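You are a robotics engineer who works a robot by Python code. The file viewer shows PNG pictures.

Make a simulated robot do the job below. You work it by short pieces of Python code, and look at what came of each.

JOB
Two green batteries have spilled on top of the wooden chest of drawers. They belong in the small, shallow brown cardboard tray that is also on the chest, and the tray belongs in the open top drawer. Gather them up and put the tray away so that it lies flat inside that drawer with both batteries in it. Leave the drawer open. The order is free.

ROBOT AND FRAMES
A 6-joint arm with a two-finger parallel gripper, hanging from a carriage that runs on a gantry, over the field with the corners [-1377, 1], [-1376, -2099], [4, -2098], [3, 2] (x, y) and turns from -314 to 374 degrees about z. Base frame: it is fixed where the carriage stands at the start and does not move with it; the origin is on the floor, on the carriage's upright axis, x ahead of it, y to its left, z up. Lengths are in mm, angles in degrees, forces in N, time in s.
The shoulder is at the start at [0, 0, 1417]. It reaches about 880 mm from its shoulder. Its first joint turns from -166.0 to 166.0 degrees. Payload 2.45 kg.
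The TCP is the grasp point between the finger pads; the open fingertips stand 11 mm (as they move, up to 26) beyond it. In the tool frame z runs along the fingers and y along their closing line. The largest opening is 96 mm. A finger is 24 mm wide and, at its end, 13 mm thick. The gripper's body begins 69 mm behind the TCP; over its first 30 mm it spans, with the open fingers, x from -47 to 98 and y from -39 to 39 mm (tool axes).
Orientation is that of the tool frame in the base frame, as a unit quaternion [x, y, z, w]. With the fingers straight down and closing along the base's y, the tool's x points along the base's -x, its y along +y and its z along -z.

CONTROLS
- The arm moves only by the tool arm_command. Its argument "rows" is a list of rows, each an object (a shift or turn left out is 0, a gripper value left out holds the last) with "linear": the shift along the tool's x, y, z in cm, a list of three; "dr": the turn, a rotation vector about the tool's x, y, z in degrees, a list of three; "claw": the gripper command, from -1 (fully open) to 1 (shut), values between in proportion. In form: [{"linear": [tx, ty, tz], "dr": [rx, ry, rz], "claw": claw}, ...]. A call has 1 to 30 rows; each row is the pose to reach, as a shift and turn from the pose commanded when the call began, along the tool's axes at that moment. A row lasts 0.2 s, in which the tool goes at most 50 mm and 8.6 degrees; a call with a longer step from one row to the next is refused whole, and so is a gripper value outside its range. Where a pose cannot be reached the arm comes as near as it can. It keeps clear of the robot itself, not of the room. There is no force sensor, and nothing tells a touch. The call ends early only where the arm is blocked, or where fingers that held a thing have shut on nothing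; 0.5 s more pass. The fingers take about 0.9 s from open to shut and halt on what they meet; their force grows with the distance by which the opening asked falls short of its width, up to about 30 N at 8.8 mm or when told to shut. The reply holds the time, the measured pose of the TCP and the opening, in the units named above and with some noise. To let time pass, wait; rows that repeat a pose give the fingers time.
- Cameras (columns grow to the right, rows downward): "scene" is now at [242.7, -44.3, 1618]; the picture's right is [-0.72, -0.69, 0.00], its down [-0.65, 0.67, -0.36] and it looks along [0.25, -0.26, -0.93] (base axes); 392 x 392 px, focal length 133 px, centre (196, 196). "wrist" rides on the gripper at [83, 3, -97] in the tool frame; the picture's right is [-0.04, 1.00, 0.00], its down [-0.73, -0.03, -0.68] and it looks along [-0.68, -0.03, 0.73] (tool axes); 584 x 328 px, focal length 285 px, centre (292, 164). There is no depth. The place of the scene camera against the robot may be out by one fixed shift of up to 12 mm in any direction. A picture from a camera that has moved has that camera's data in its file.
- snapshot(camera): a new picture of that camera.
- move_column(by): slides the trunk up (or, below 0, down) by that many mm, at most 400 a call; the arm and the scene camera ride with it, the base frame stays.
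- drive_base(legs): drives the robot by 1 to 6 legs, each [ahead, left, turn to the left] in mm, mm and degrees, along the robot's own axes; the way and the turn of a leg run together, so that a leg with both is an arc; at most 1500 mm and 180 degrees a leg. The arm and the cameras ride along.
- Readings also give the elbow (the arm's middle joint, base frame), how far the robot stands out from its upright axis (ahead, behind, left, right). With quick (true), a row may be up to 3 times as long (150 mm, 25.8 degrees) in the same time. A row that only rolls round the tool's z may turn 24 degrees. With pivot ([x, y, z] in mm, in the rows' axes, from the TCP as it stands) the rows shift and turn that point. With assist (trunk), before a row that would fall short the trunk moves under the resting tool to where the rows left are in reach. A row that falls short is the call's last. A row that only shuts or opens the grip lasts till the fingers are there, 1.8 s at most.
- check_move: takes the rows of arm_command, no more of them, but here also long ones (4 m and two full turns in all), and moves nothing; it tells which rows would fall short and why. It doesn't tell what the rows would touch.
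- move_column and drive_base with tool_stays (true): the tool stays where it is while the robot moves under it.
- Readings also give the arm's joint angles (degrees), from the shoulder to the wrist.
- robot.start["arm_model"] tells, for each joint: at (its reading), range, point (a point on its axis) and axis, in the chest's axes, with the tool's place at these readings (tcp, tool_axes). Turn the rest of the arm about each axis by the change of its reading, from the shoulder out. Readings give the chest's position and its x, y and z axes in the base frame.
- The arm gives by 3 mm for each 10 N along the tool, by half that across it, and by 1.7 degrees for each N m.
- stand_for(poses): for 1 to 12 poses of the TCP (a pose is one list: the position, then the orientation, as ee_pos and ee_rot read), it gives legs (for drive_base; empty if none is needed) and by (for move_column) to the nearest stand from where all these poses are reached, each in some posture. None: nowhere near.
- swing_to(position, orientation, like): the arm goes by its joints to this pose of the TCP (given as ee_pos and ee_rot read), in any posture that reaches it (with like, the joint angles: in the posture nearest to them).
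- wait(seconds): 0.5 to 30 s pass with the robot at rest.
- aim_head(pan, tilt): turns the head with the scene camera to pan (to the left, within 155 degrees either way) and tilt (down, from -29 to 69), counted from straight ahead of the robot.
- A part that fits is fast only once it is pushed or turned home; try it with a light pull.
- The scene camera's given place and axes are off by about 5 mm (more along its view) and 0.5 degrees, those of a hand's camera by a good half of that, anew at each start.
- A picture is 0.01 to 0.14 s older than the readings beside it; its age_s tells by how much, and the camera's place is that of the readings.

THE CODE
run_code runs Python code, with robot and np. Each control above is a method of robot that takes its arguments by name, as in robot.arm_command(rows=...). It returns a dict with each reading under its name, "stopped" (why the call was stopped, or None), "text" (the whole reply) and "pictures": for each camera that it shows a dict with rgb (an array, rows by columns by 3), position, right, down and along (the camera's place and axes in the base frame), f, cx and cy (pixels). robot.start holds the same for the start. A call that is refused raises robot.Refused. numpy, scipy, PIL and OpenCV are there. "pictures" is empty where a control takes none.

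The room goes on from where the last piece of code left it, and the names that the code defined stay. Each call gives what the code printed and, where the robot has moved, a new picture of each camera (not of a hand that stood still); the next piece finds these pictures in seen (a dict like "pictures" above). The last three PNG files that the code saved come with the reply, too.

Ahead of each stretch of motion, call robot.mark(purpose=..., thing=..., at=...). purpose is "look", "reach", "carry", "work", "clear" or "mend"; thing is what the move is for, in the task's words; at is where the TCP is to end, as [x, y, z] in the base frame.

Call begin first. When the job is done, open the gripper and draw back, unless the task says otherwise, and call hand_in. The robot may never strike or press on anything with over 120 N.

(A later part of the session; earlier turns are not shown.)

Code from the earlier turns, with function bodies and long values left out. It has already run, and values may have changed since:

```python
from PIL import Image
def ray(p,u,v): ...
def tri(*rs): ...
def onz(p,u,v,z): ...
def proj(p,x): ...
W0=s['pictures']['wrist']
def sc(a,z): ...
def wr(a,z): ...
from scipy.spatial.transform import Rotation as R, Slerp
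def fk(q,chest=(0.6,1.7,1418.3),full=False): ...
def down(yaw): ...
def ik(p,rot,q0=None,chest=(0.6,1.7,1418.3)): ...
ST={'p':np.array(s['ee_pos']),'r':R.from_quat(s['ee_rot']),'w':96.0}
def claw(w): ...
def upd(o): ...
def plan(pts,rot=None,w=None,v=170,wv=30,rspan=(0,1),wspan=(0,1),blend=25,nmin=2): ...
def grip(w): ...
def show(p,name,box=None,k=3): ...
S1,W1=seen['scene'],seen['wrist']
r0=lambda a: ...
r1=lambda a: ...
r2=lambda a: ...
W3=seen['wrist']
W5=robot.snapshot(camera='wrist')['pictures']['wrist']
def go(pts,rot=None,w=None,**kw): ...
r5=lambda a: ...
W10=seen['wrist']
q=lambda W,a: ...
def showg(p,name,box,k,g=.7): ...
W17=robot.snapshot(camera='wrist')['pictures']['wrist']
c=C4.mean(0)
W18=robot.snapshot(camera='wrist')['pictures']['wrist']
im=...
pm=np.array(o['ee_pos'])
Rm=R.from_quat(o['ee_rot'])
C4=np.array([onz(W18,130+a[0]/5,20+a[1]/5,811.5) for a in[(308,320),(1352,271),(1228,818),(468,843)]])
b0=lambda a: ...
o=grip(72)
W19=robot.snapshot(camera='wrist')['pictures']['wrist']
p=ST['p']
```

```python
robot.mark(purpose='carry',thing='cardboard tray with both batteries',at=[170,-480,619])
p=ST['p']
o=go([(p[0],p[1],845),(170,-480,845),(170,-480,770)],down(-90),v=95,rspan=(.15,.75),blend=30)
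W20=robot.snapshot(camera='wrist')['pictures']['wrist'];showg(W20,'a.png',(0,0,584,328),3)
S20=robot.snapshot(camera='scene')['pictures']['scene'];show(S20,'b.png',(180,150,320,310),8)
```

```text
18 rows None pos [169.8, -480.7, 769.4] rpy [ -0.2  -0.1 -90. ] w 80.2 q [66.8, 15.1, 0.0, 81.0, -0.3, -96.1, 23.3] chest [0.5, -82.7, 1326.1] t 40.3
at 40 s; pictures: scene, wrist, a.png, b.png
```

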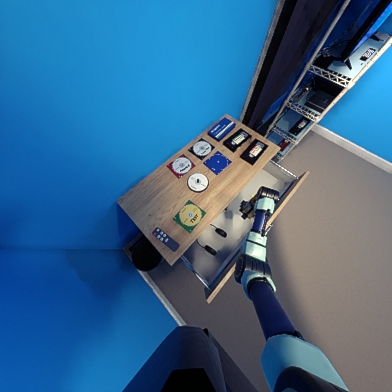

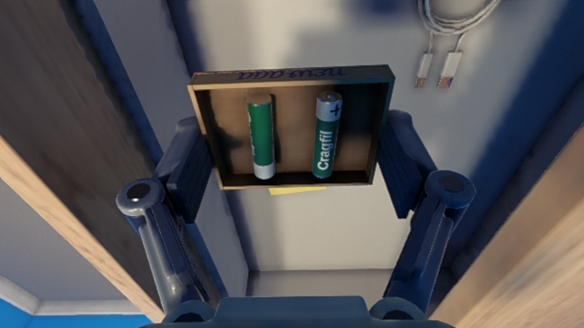

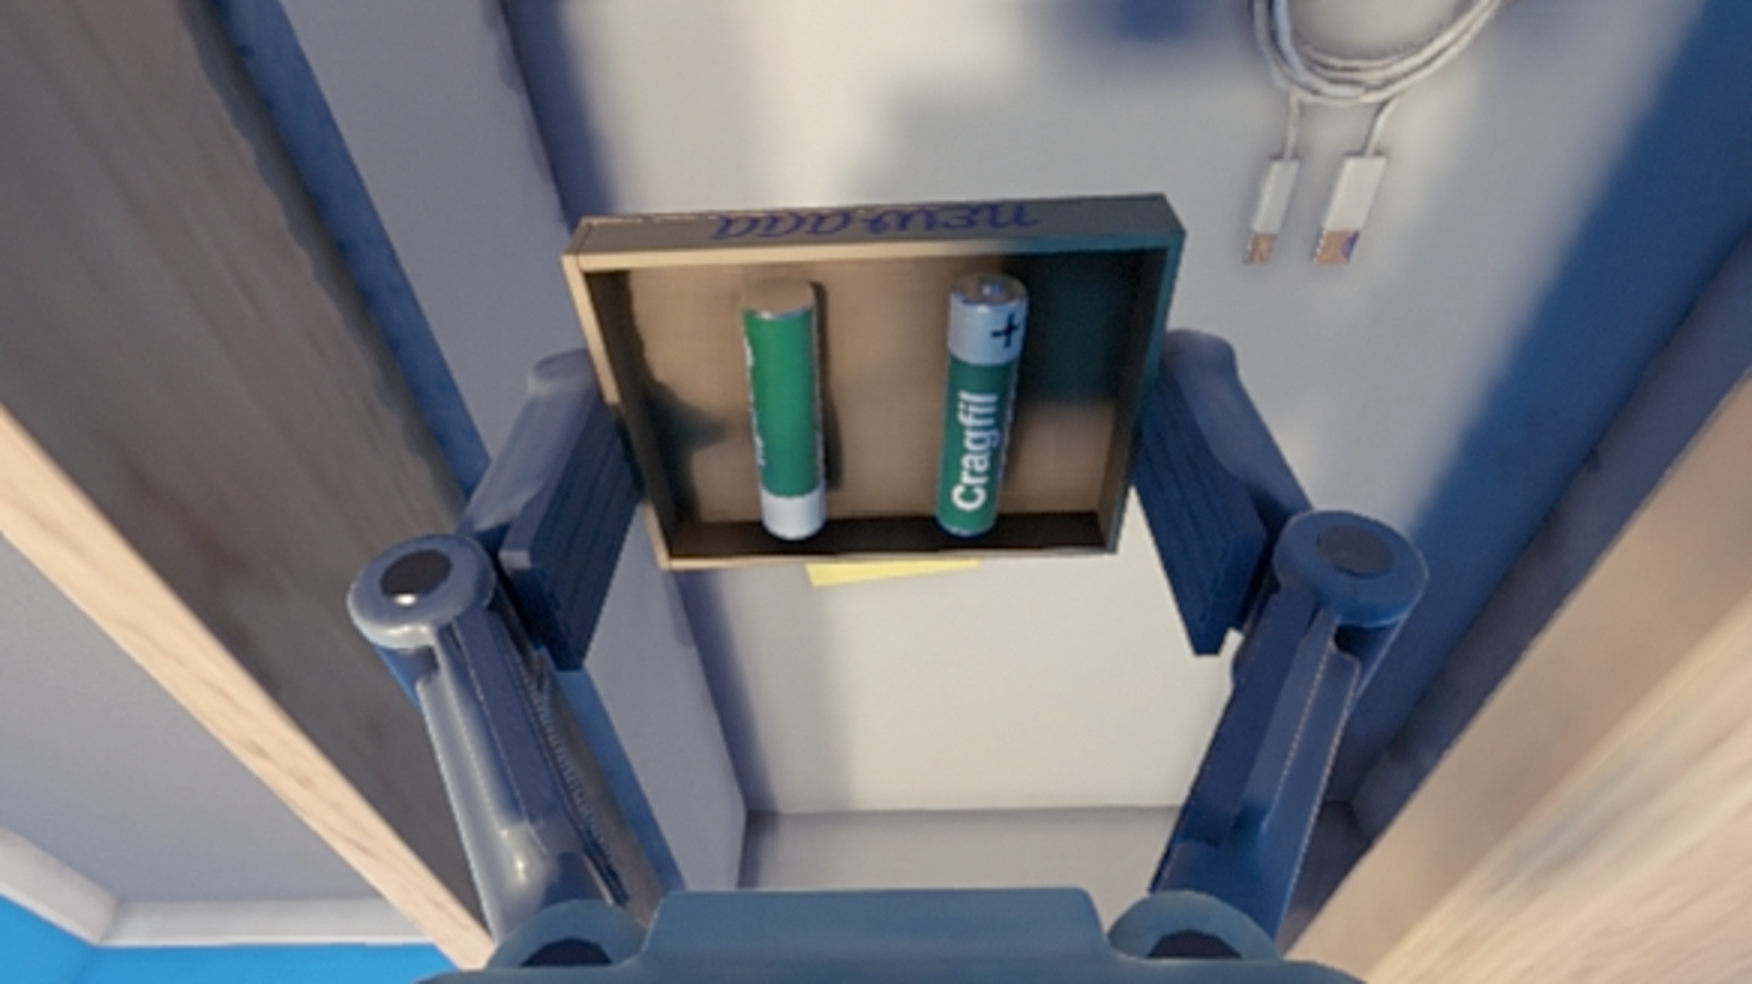

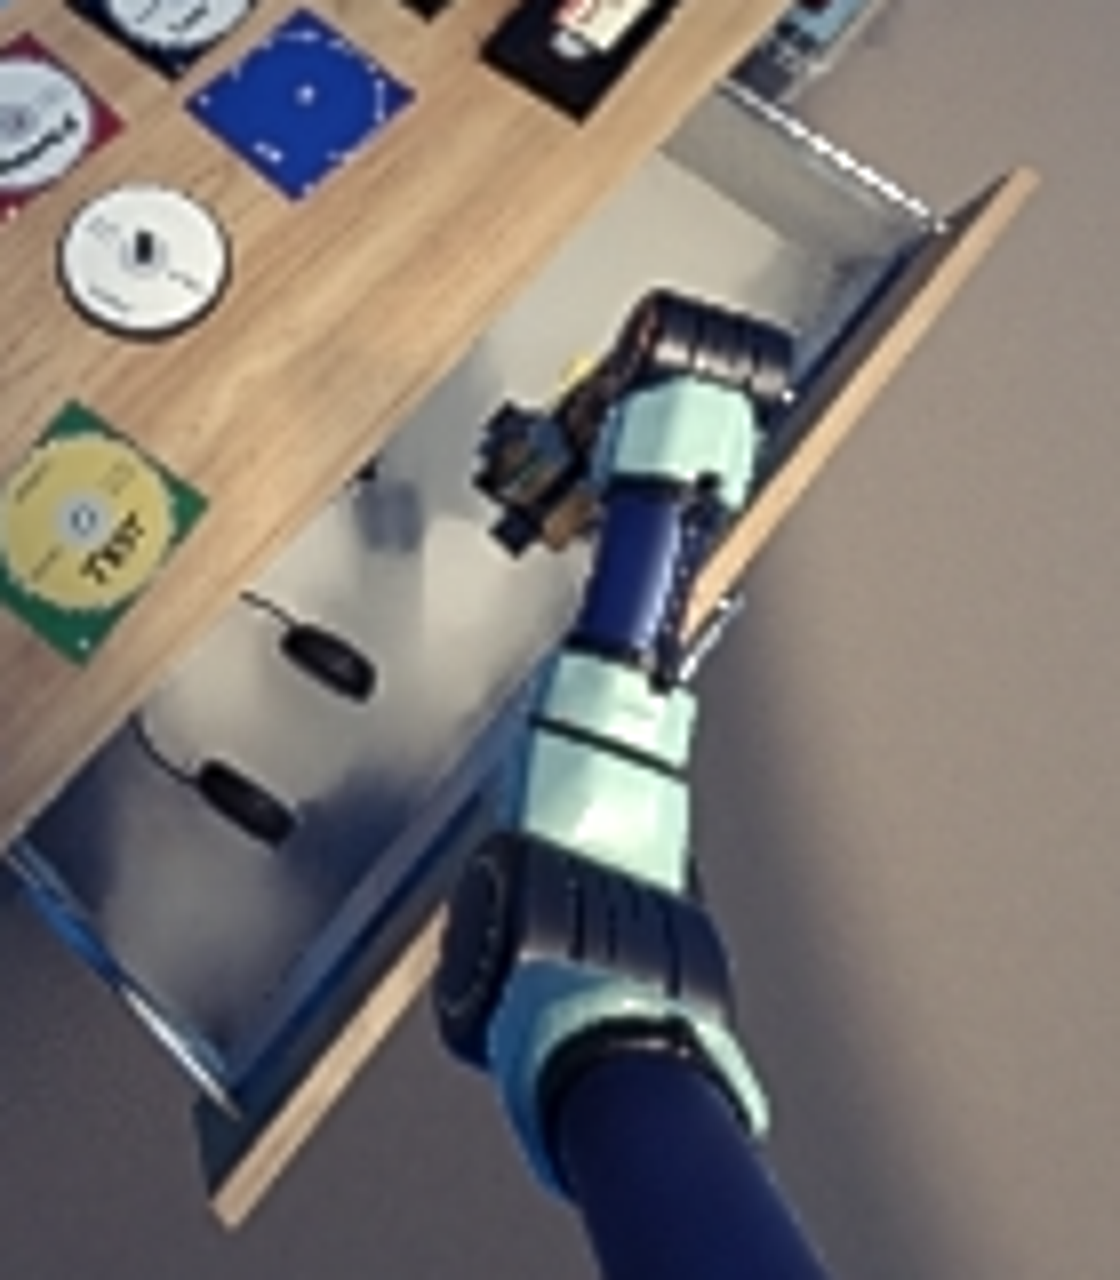

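```python
w20=lambda a:ray(W20,a[0]/3,a[1]/3)
print('usb',tri(b0((1000,838)),ray(W1,235+216/8,140+367/8),ray(W3,190+168/8,110/8),r2((1066,62)),w20((1364,229))))
print('usb2',tri(b0((1089,838)),ray(W1,235+314/8,140+367/8),ray(W3,190+350/8,175/8),r2((1186,100)),w20((1388,157))))
print('pad',tri(b0((137,187)),ray(W10,133/8,55+(1110-640)/8),w20((812,586))))
for a in[(500,0),(570,235),(680,575),(748,810)]:print('floor edge',onz(W20,a[0]/3,a[1]/3,602))
for z in (680,690,700):print(z,onz(W20,278/3,0,z),onz(W20,212/3,0,z))
print(onz(W20,0,405/3,768),onz(W20,1752/3,375/3,781))
print(Rm.inv().apply(onz(W19,116,200,818.4+30)-np.array([320.4,-543.6,818.4])))
```

```text
usb (array([ 321.3, -527.8,  608.1]), [0.5, 1.4, 0.3, 1.1, 2.6])
usb2 (array([ 320.1, -504.2,  610. ]), [0.2, 1.3, 0.4, 0.9, 2.0])
pad (array([ 132.5, -691.3,  611.7]), [2.1, 1.7, 0.4])
floor edge [  67.1 -455.4  602. ]
floor edge [  66.9 -524.6  602. ]
floor edge [  70.3 -693.2  602. ]
floor edge [  69.8 -920.5  602. ]
680 [  55.4 -437.   680. ] [  42.6 -436.5  680. ]
690 [  61.8 -434.9  690. ] [  49.6 -434.4  690. ]
700 [  68.1 -432.9  700. ] [  56.7 -432.4  700. ]
[  44.3 -468.3  768. ] [ 277.  -462.6  781. ]
[  3.4217391  -64.58995047 -30.        ]
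at 40 s; pictures: none, as the robot has not moved
```

```python
ST['p']=np.array(o['ee_pos'])
o=go([(170,-480,624)],v=105)
W21=robot.snapshot(camera='wrist')['pictures']['wrist'];showg(W21,'a.png',(0,0,584,328),3)
```

```text
10 rows None pos [168.8, -480.5, 622.5] rpy [ -0.2  -0.1 -90. ] w 80.2 q [67.0, 25.1, 0.0, 36.6, -0.3, -61.6, 23.2] chest [0.5, -82.7, 1326.1] t 42.6
at 43 s; pictures: scene, wrist, a.png
```

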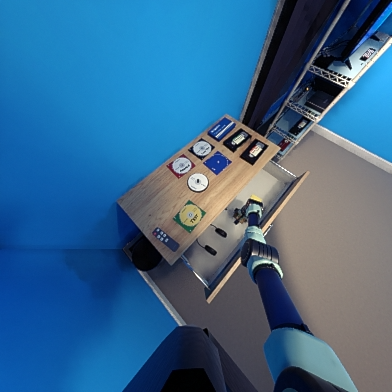

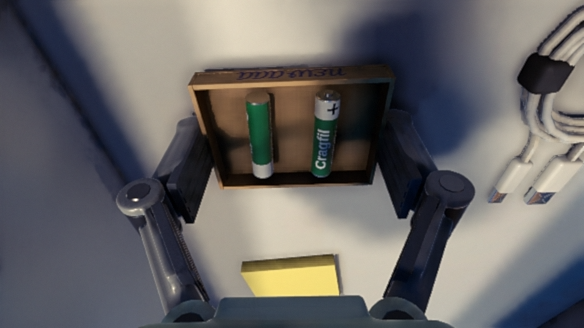

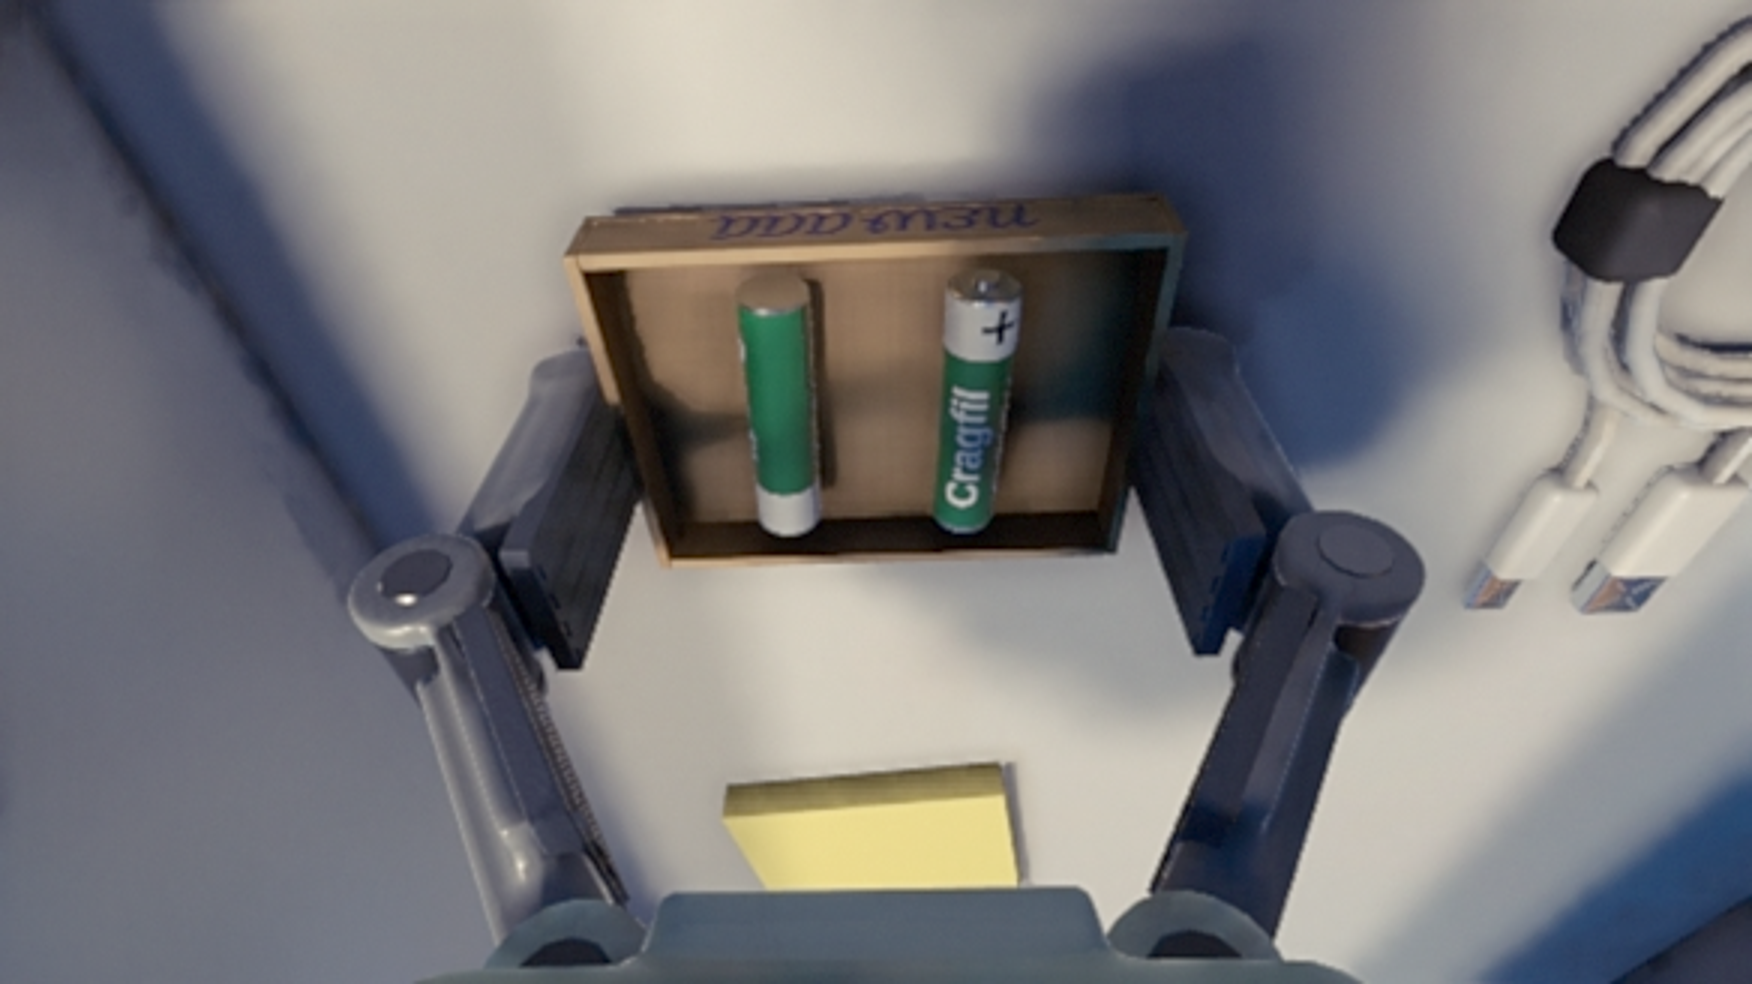

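```python
w21=lambda a:ray(W21,a[0]/3,a[1]/3)
t1=tri(w21((728,786)),ray(W10,62/8,55+93/8));t2=tri(w21((1000,763)),b0((615,428)))
print(t1,t2,tri(w21((1668,577)),w20((1364,229)),b0((1000,838))))
print([onz(W21,120/3,155/3,z) for z in(598,602,606)])
o=go([ST['p']+[0,0,-5]],v=18)
W22=robot.snapshot(camera='wrist')['pictures']['wrist'];showg(W22,'a.png',(130,20,450,220),5)
```

```text
(array([ 121. , -619.6,  600.3]), [0.2, 0.2]) (array([ 195.9, -603.9,  604.1]), [0.6, 0.6]) (array([ 321.6, -529. ,  608.5]), [1.8, 2.1, 1.2])
[array([  61.4, -442.1,  598. ]), array([  65. , -440.6,  602. ]), array([  68.6, -439.2,  606. ])]
2 rows None pos [168.5, -482.0, 620.1] rpy [ -0.2  -0.1 -90. ] w 80.2 q [67.0, 26.1, 0.0, 33.9, -0.3, -59.9, 23.2] chest [0.4, -82.7, 1326.1] t 43.3
at 43 s; pictures: scene, wrist, a.png
```

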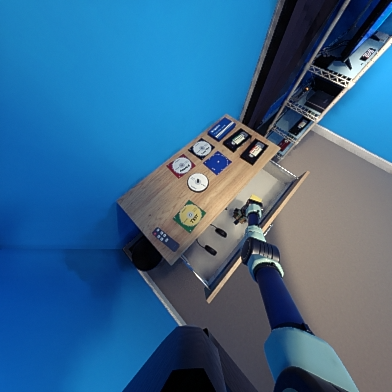

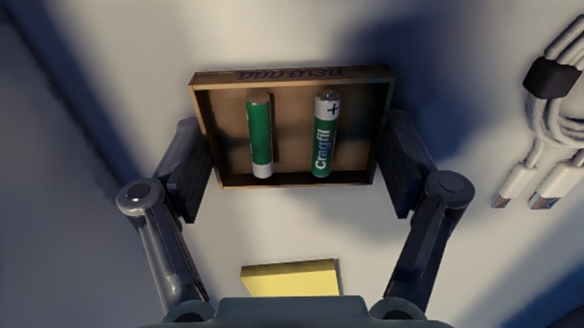

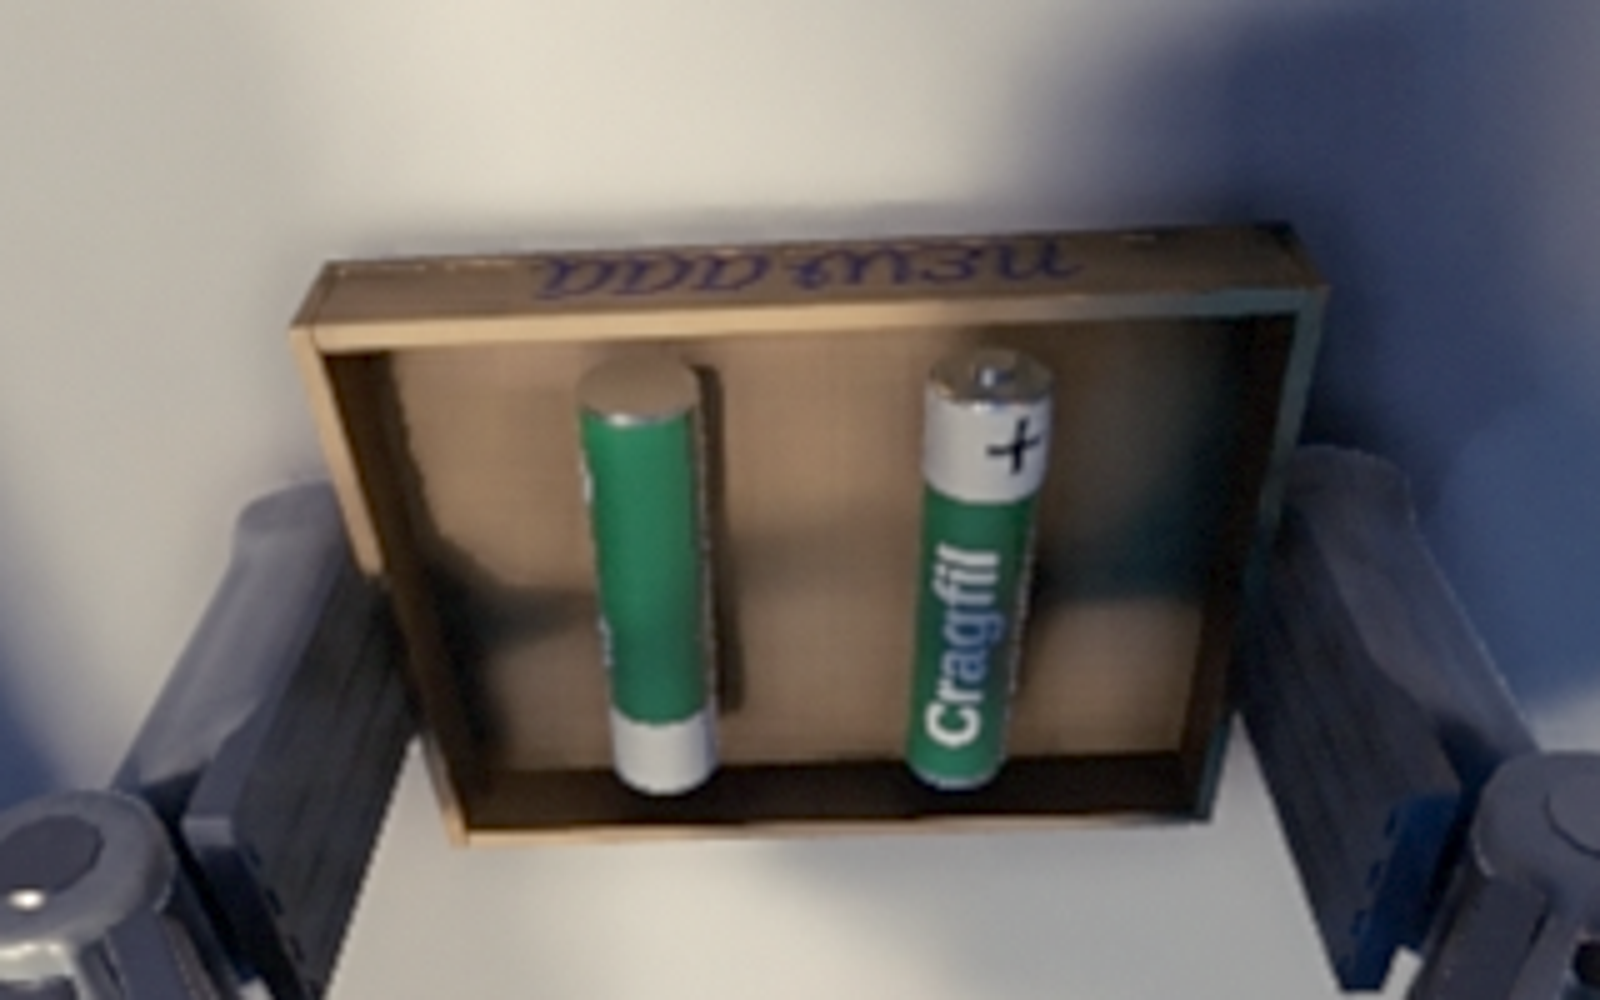

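```python
robot.mark(purpose='clear',thing='cardboard tray',at=[170,-480,870])
o=grip(96)
o=go([(170,-480,870)],v=190)
W23=robot.snapshot(camera='wrist')['pictures']['wrist'];showg(W23,'a.png',(0,0,584,328),3)
S23=robot.snapshot(camera='scene')['pictures']['scene'];show(S23,'b.png',(105,100,325,310),6)
```

```text
None pos [168.6, -482.1, 620.1] rpy [ -0.2  -0.1 -90. ] w 95.9 q [67.0, 26.1, 0.0, 33.9, -0.3, -59.9, 23.2] chest [0.5, -82.7, 1326.1] t 43.8
9 rows None pos [169.4, -478.8, 869.3] rpy [ -0.2  -0.2 -90. ] w 95.9 q [66.7, 17.4, 0.0, 96.9, -0.3, -114.2, 23.2] chest [0.5, -82.7, 1326.1] t 46.1
at 46 s; pictures: scene, wrist, a.png, b.png
```

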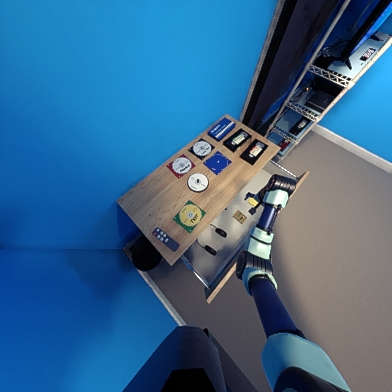

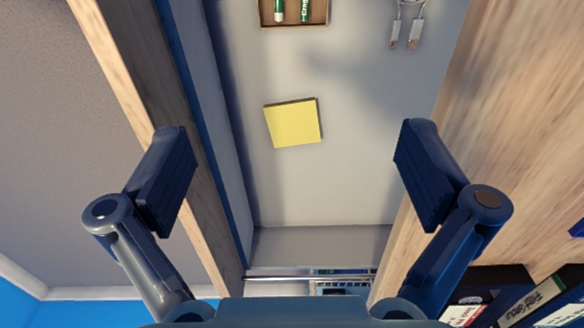

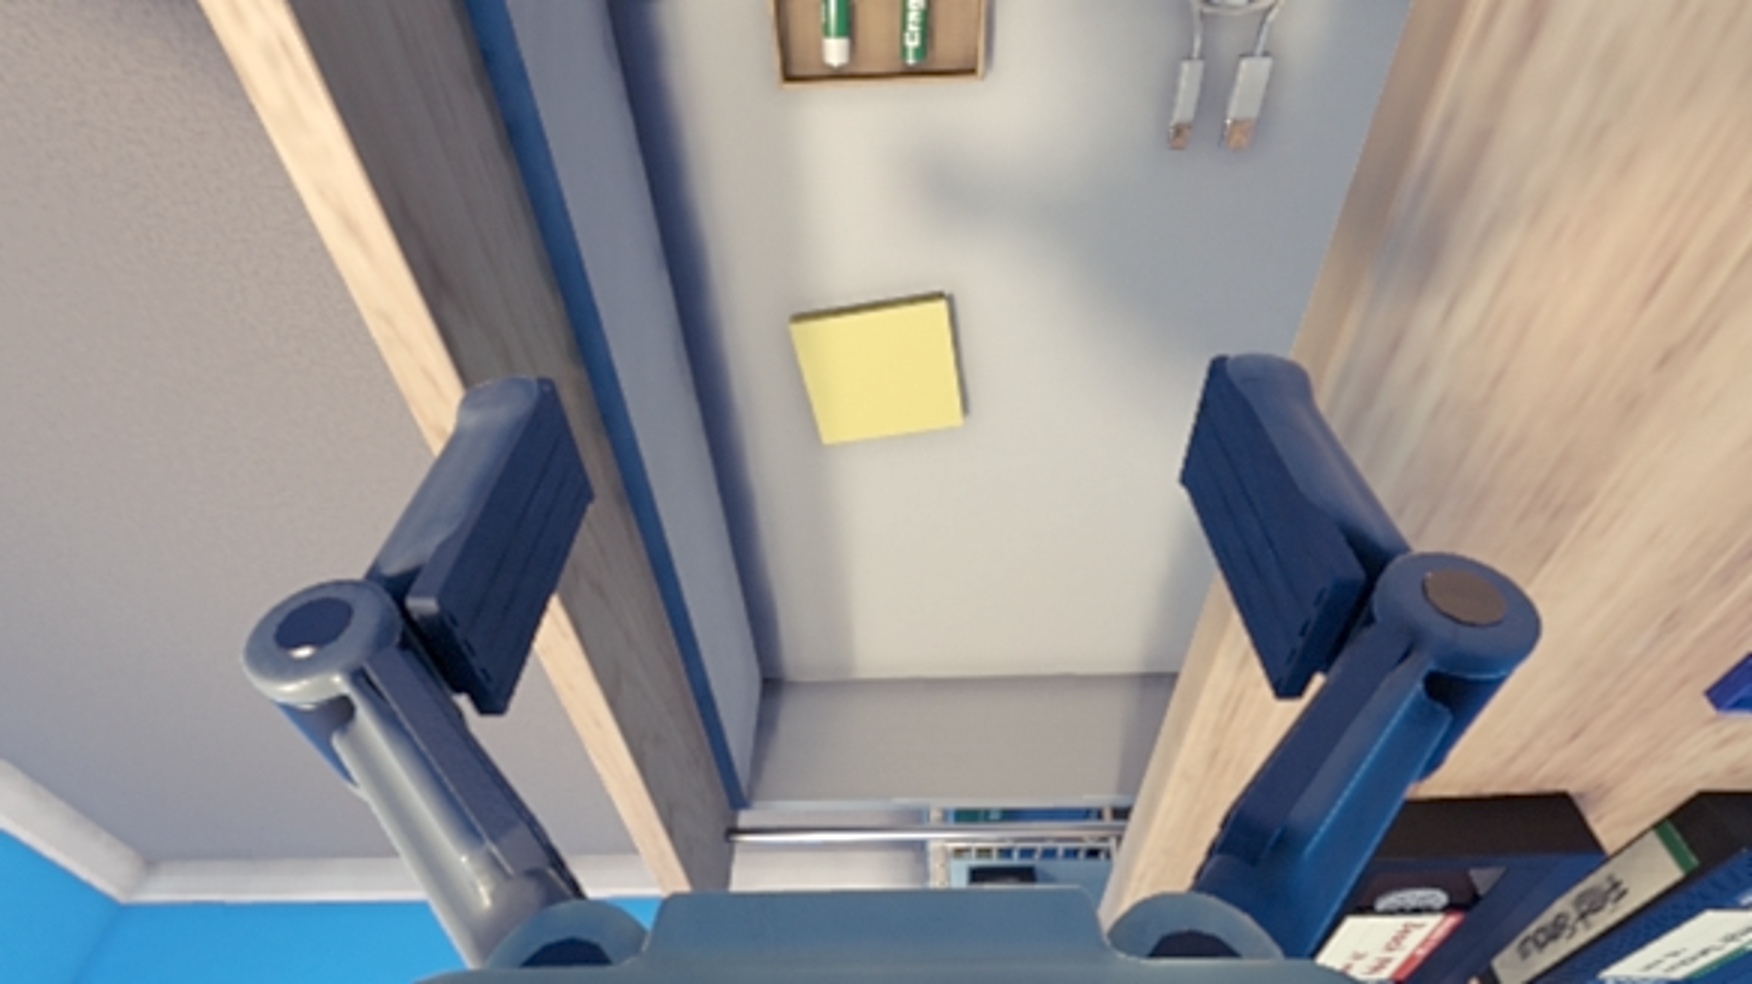

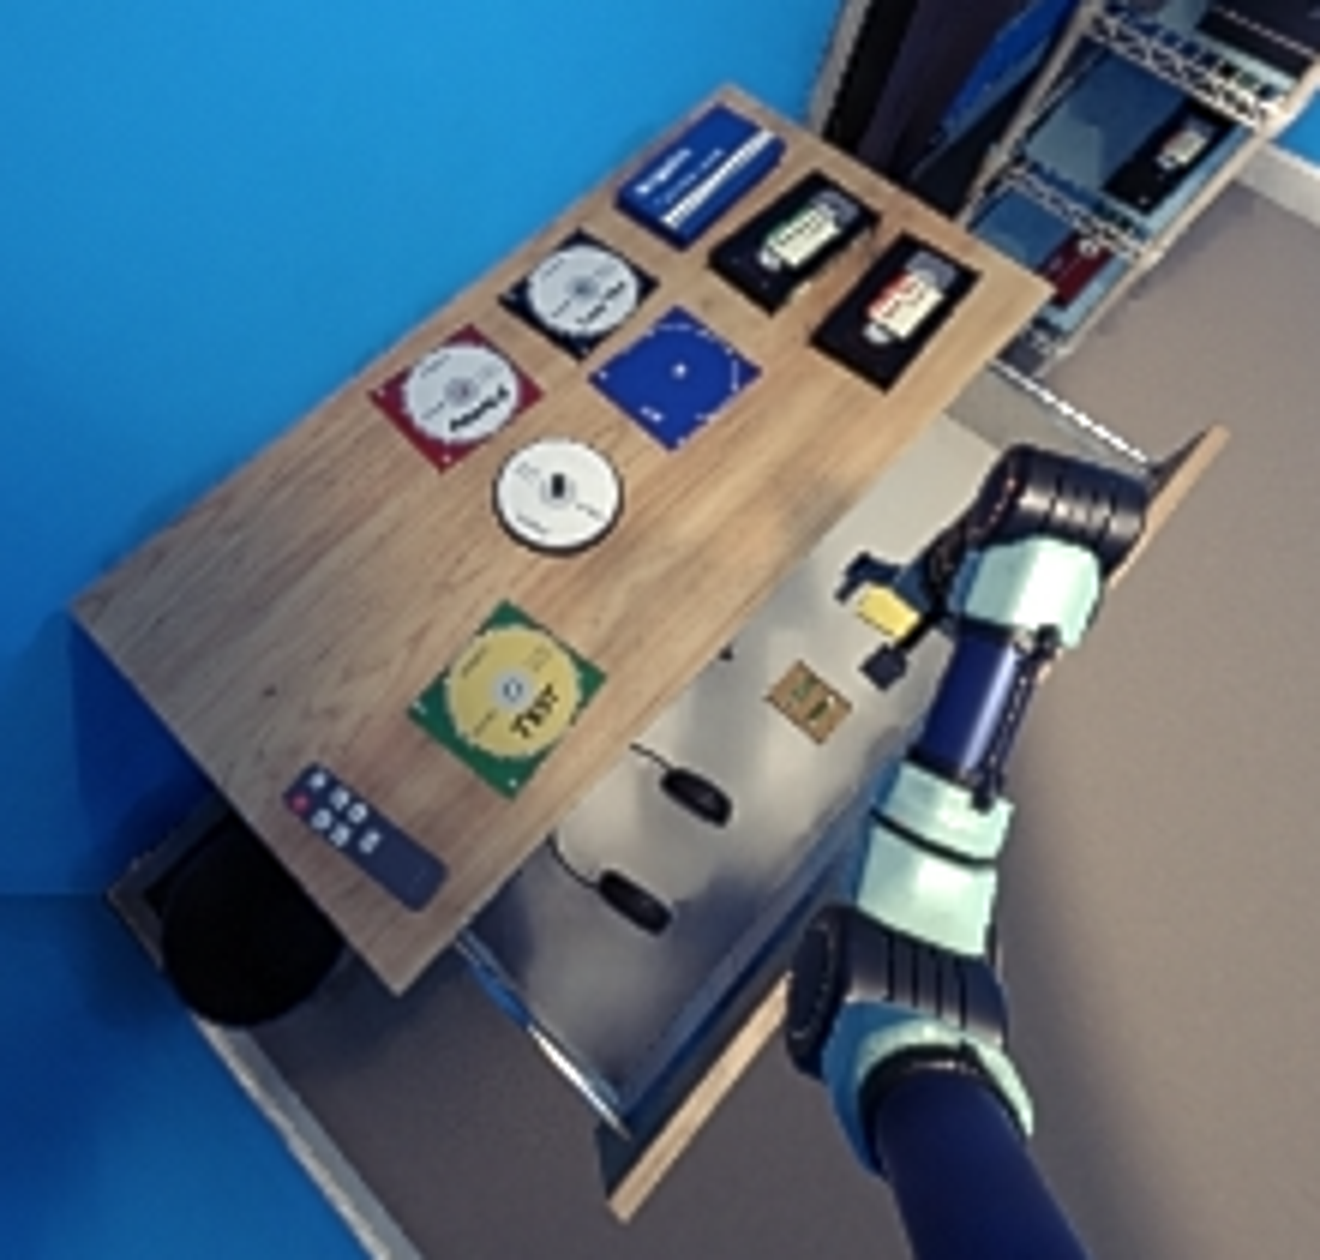

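Request:
hand_in()

```text
Handed in.
```

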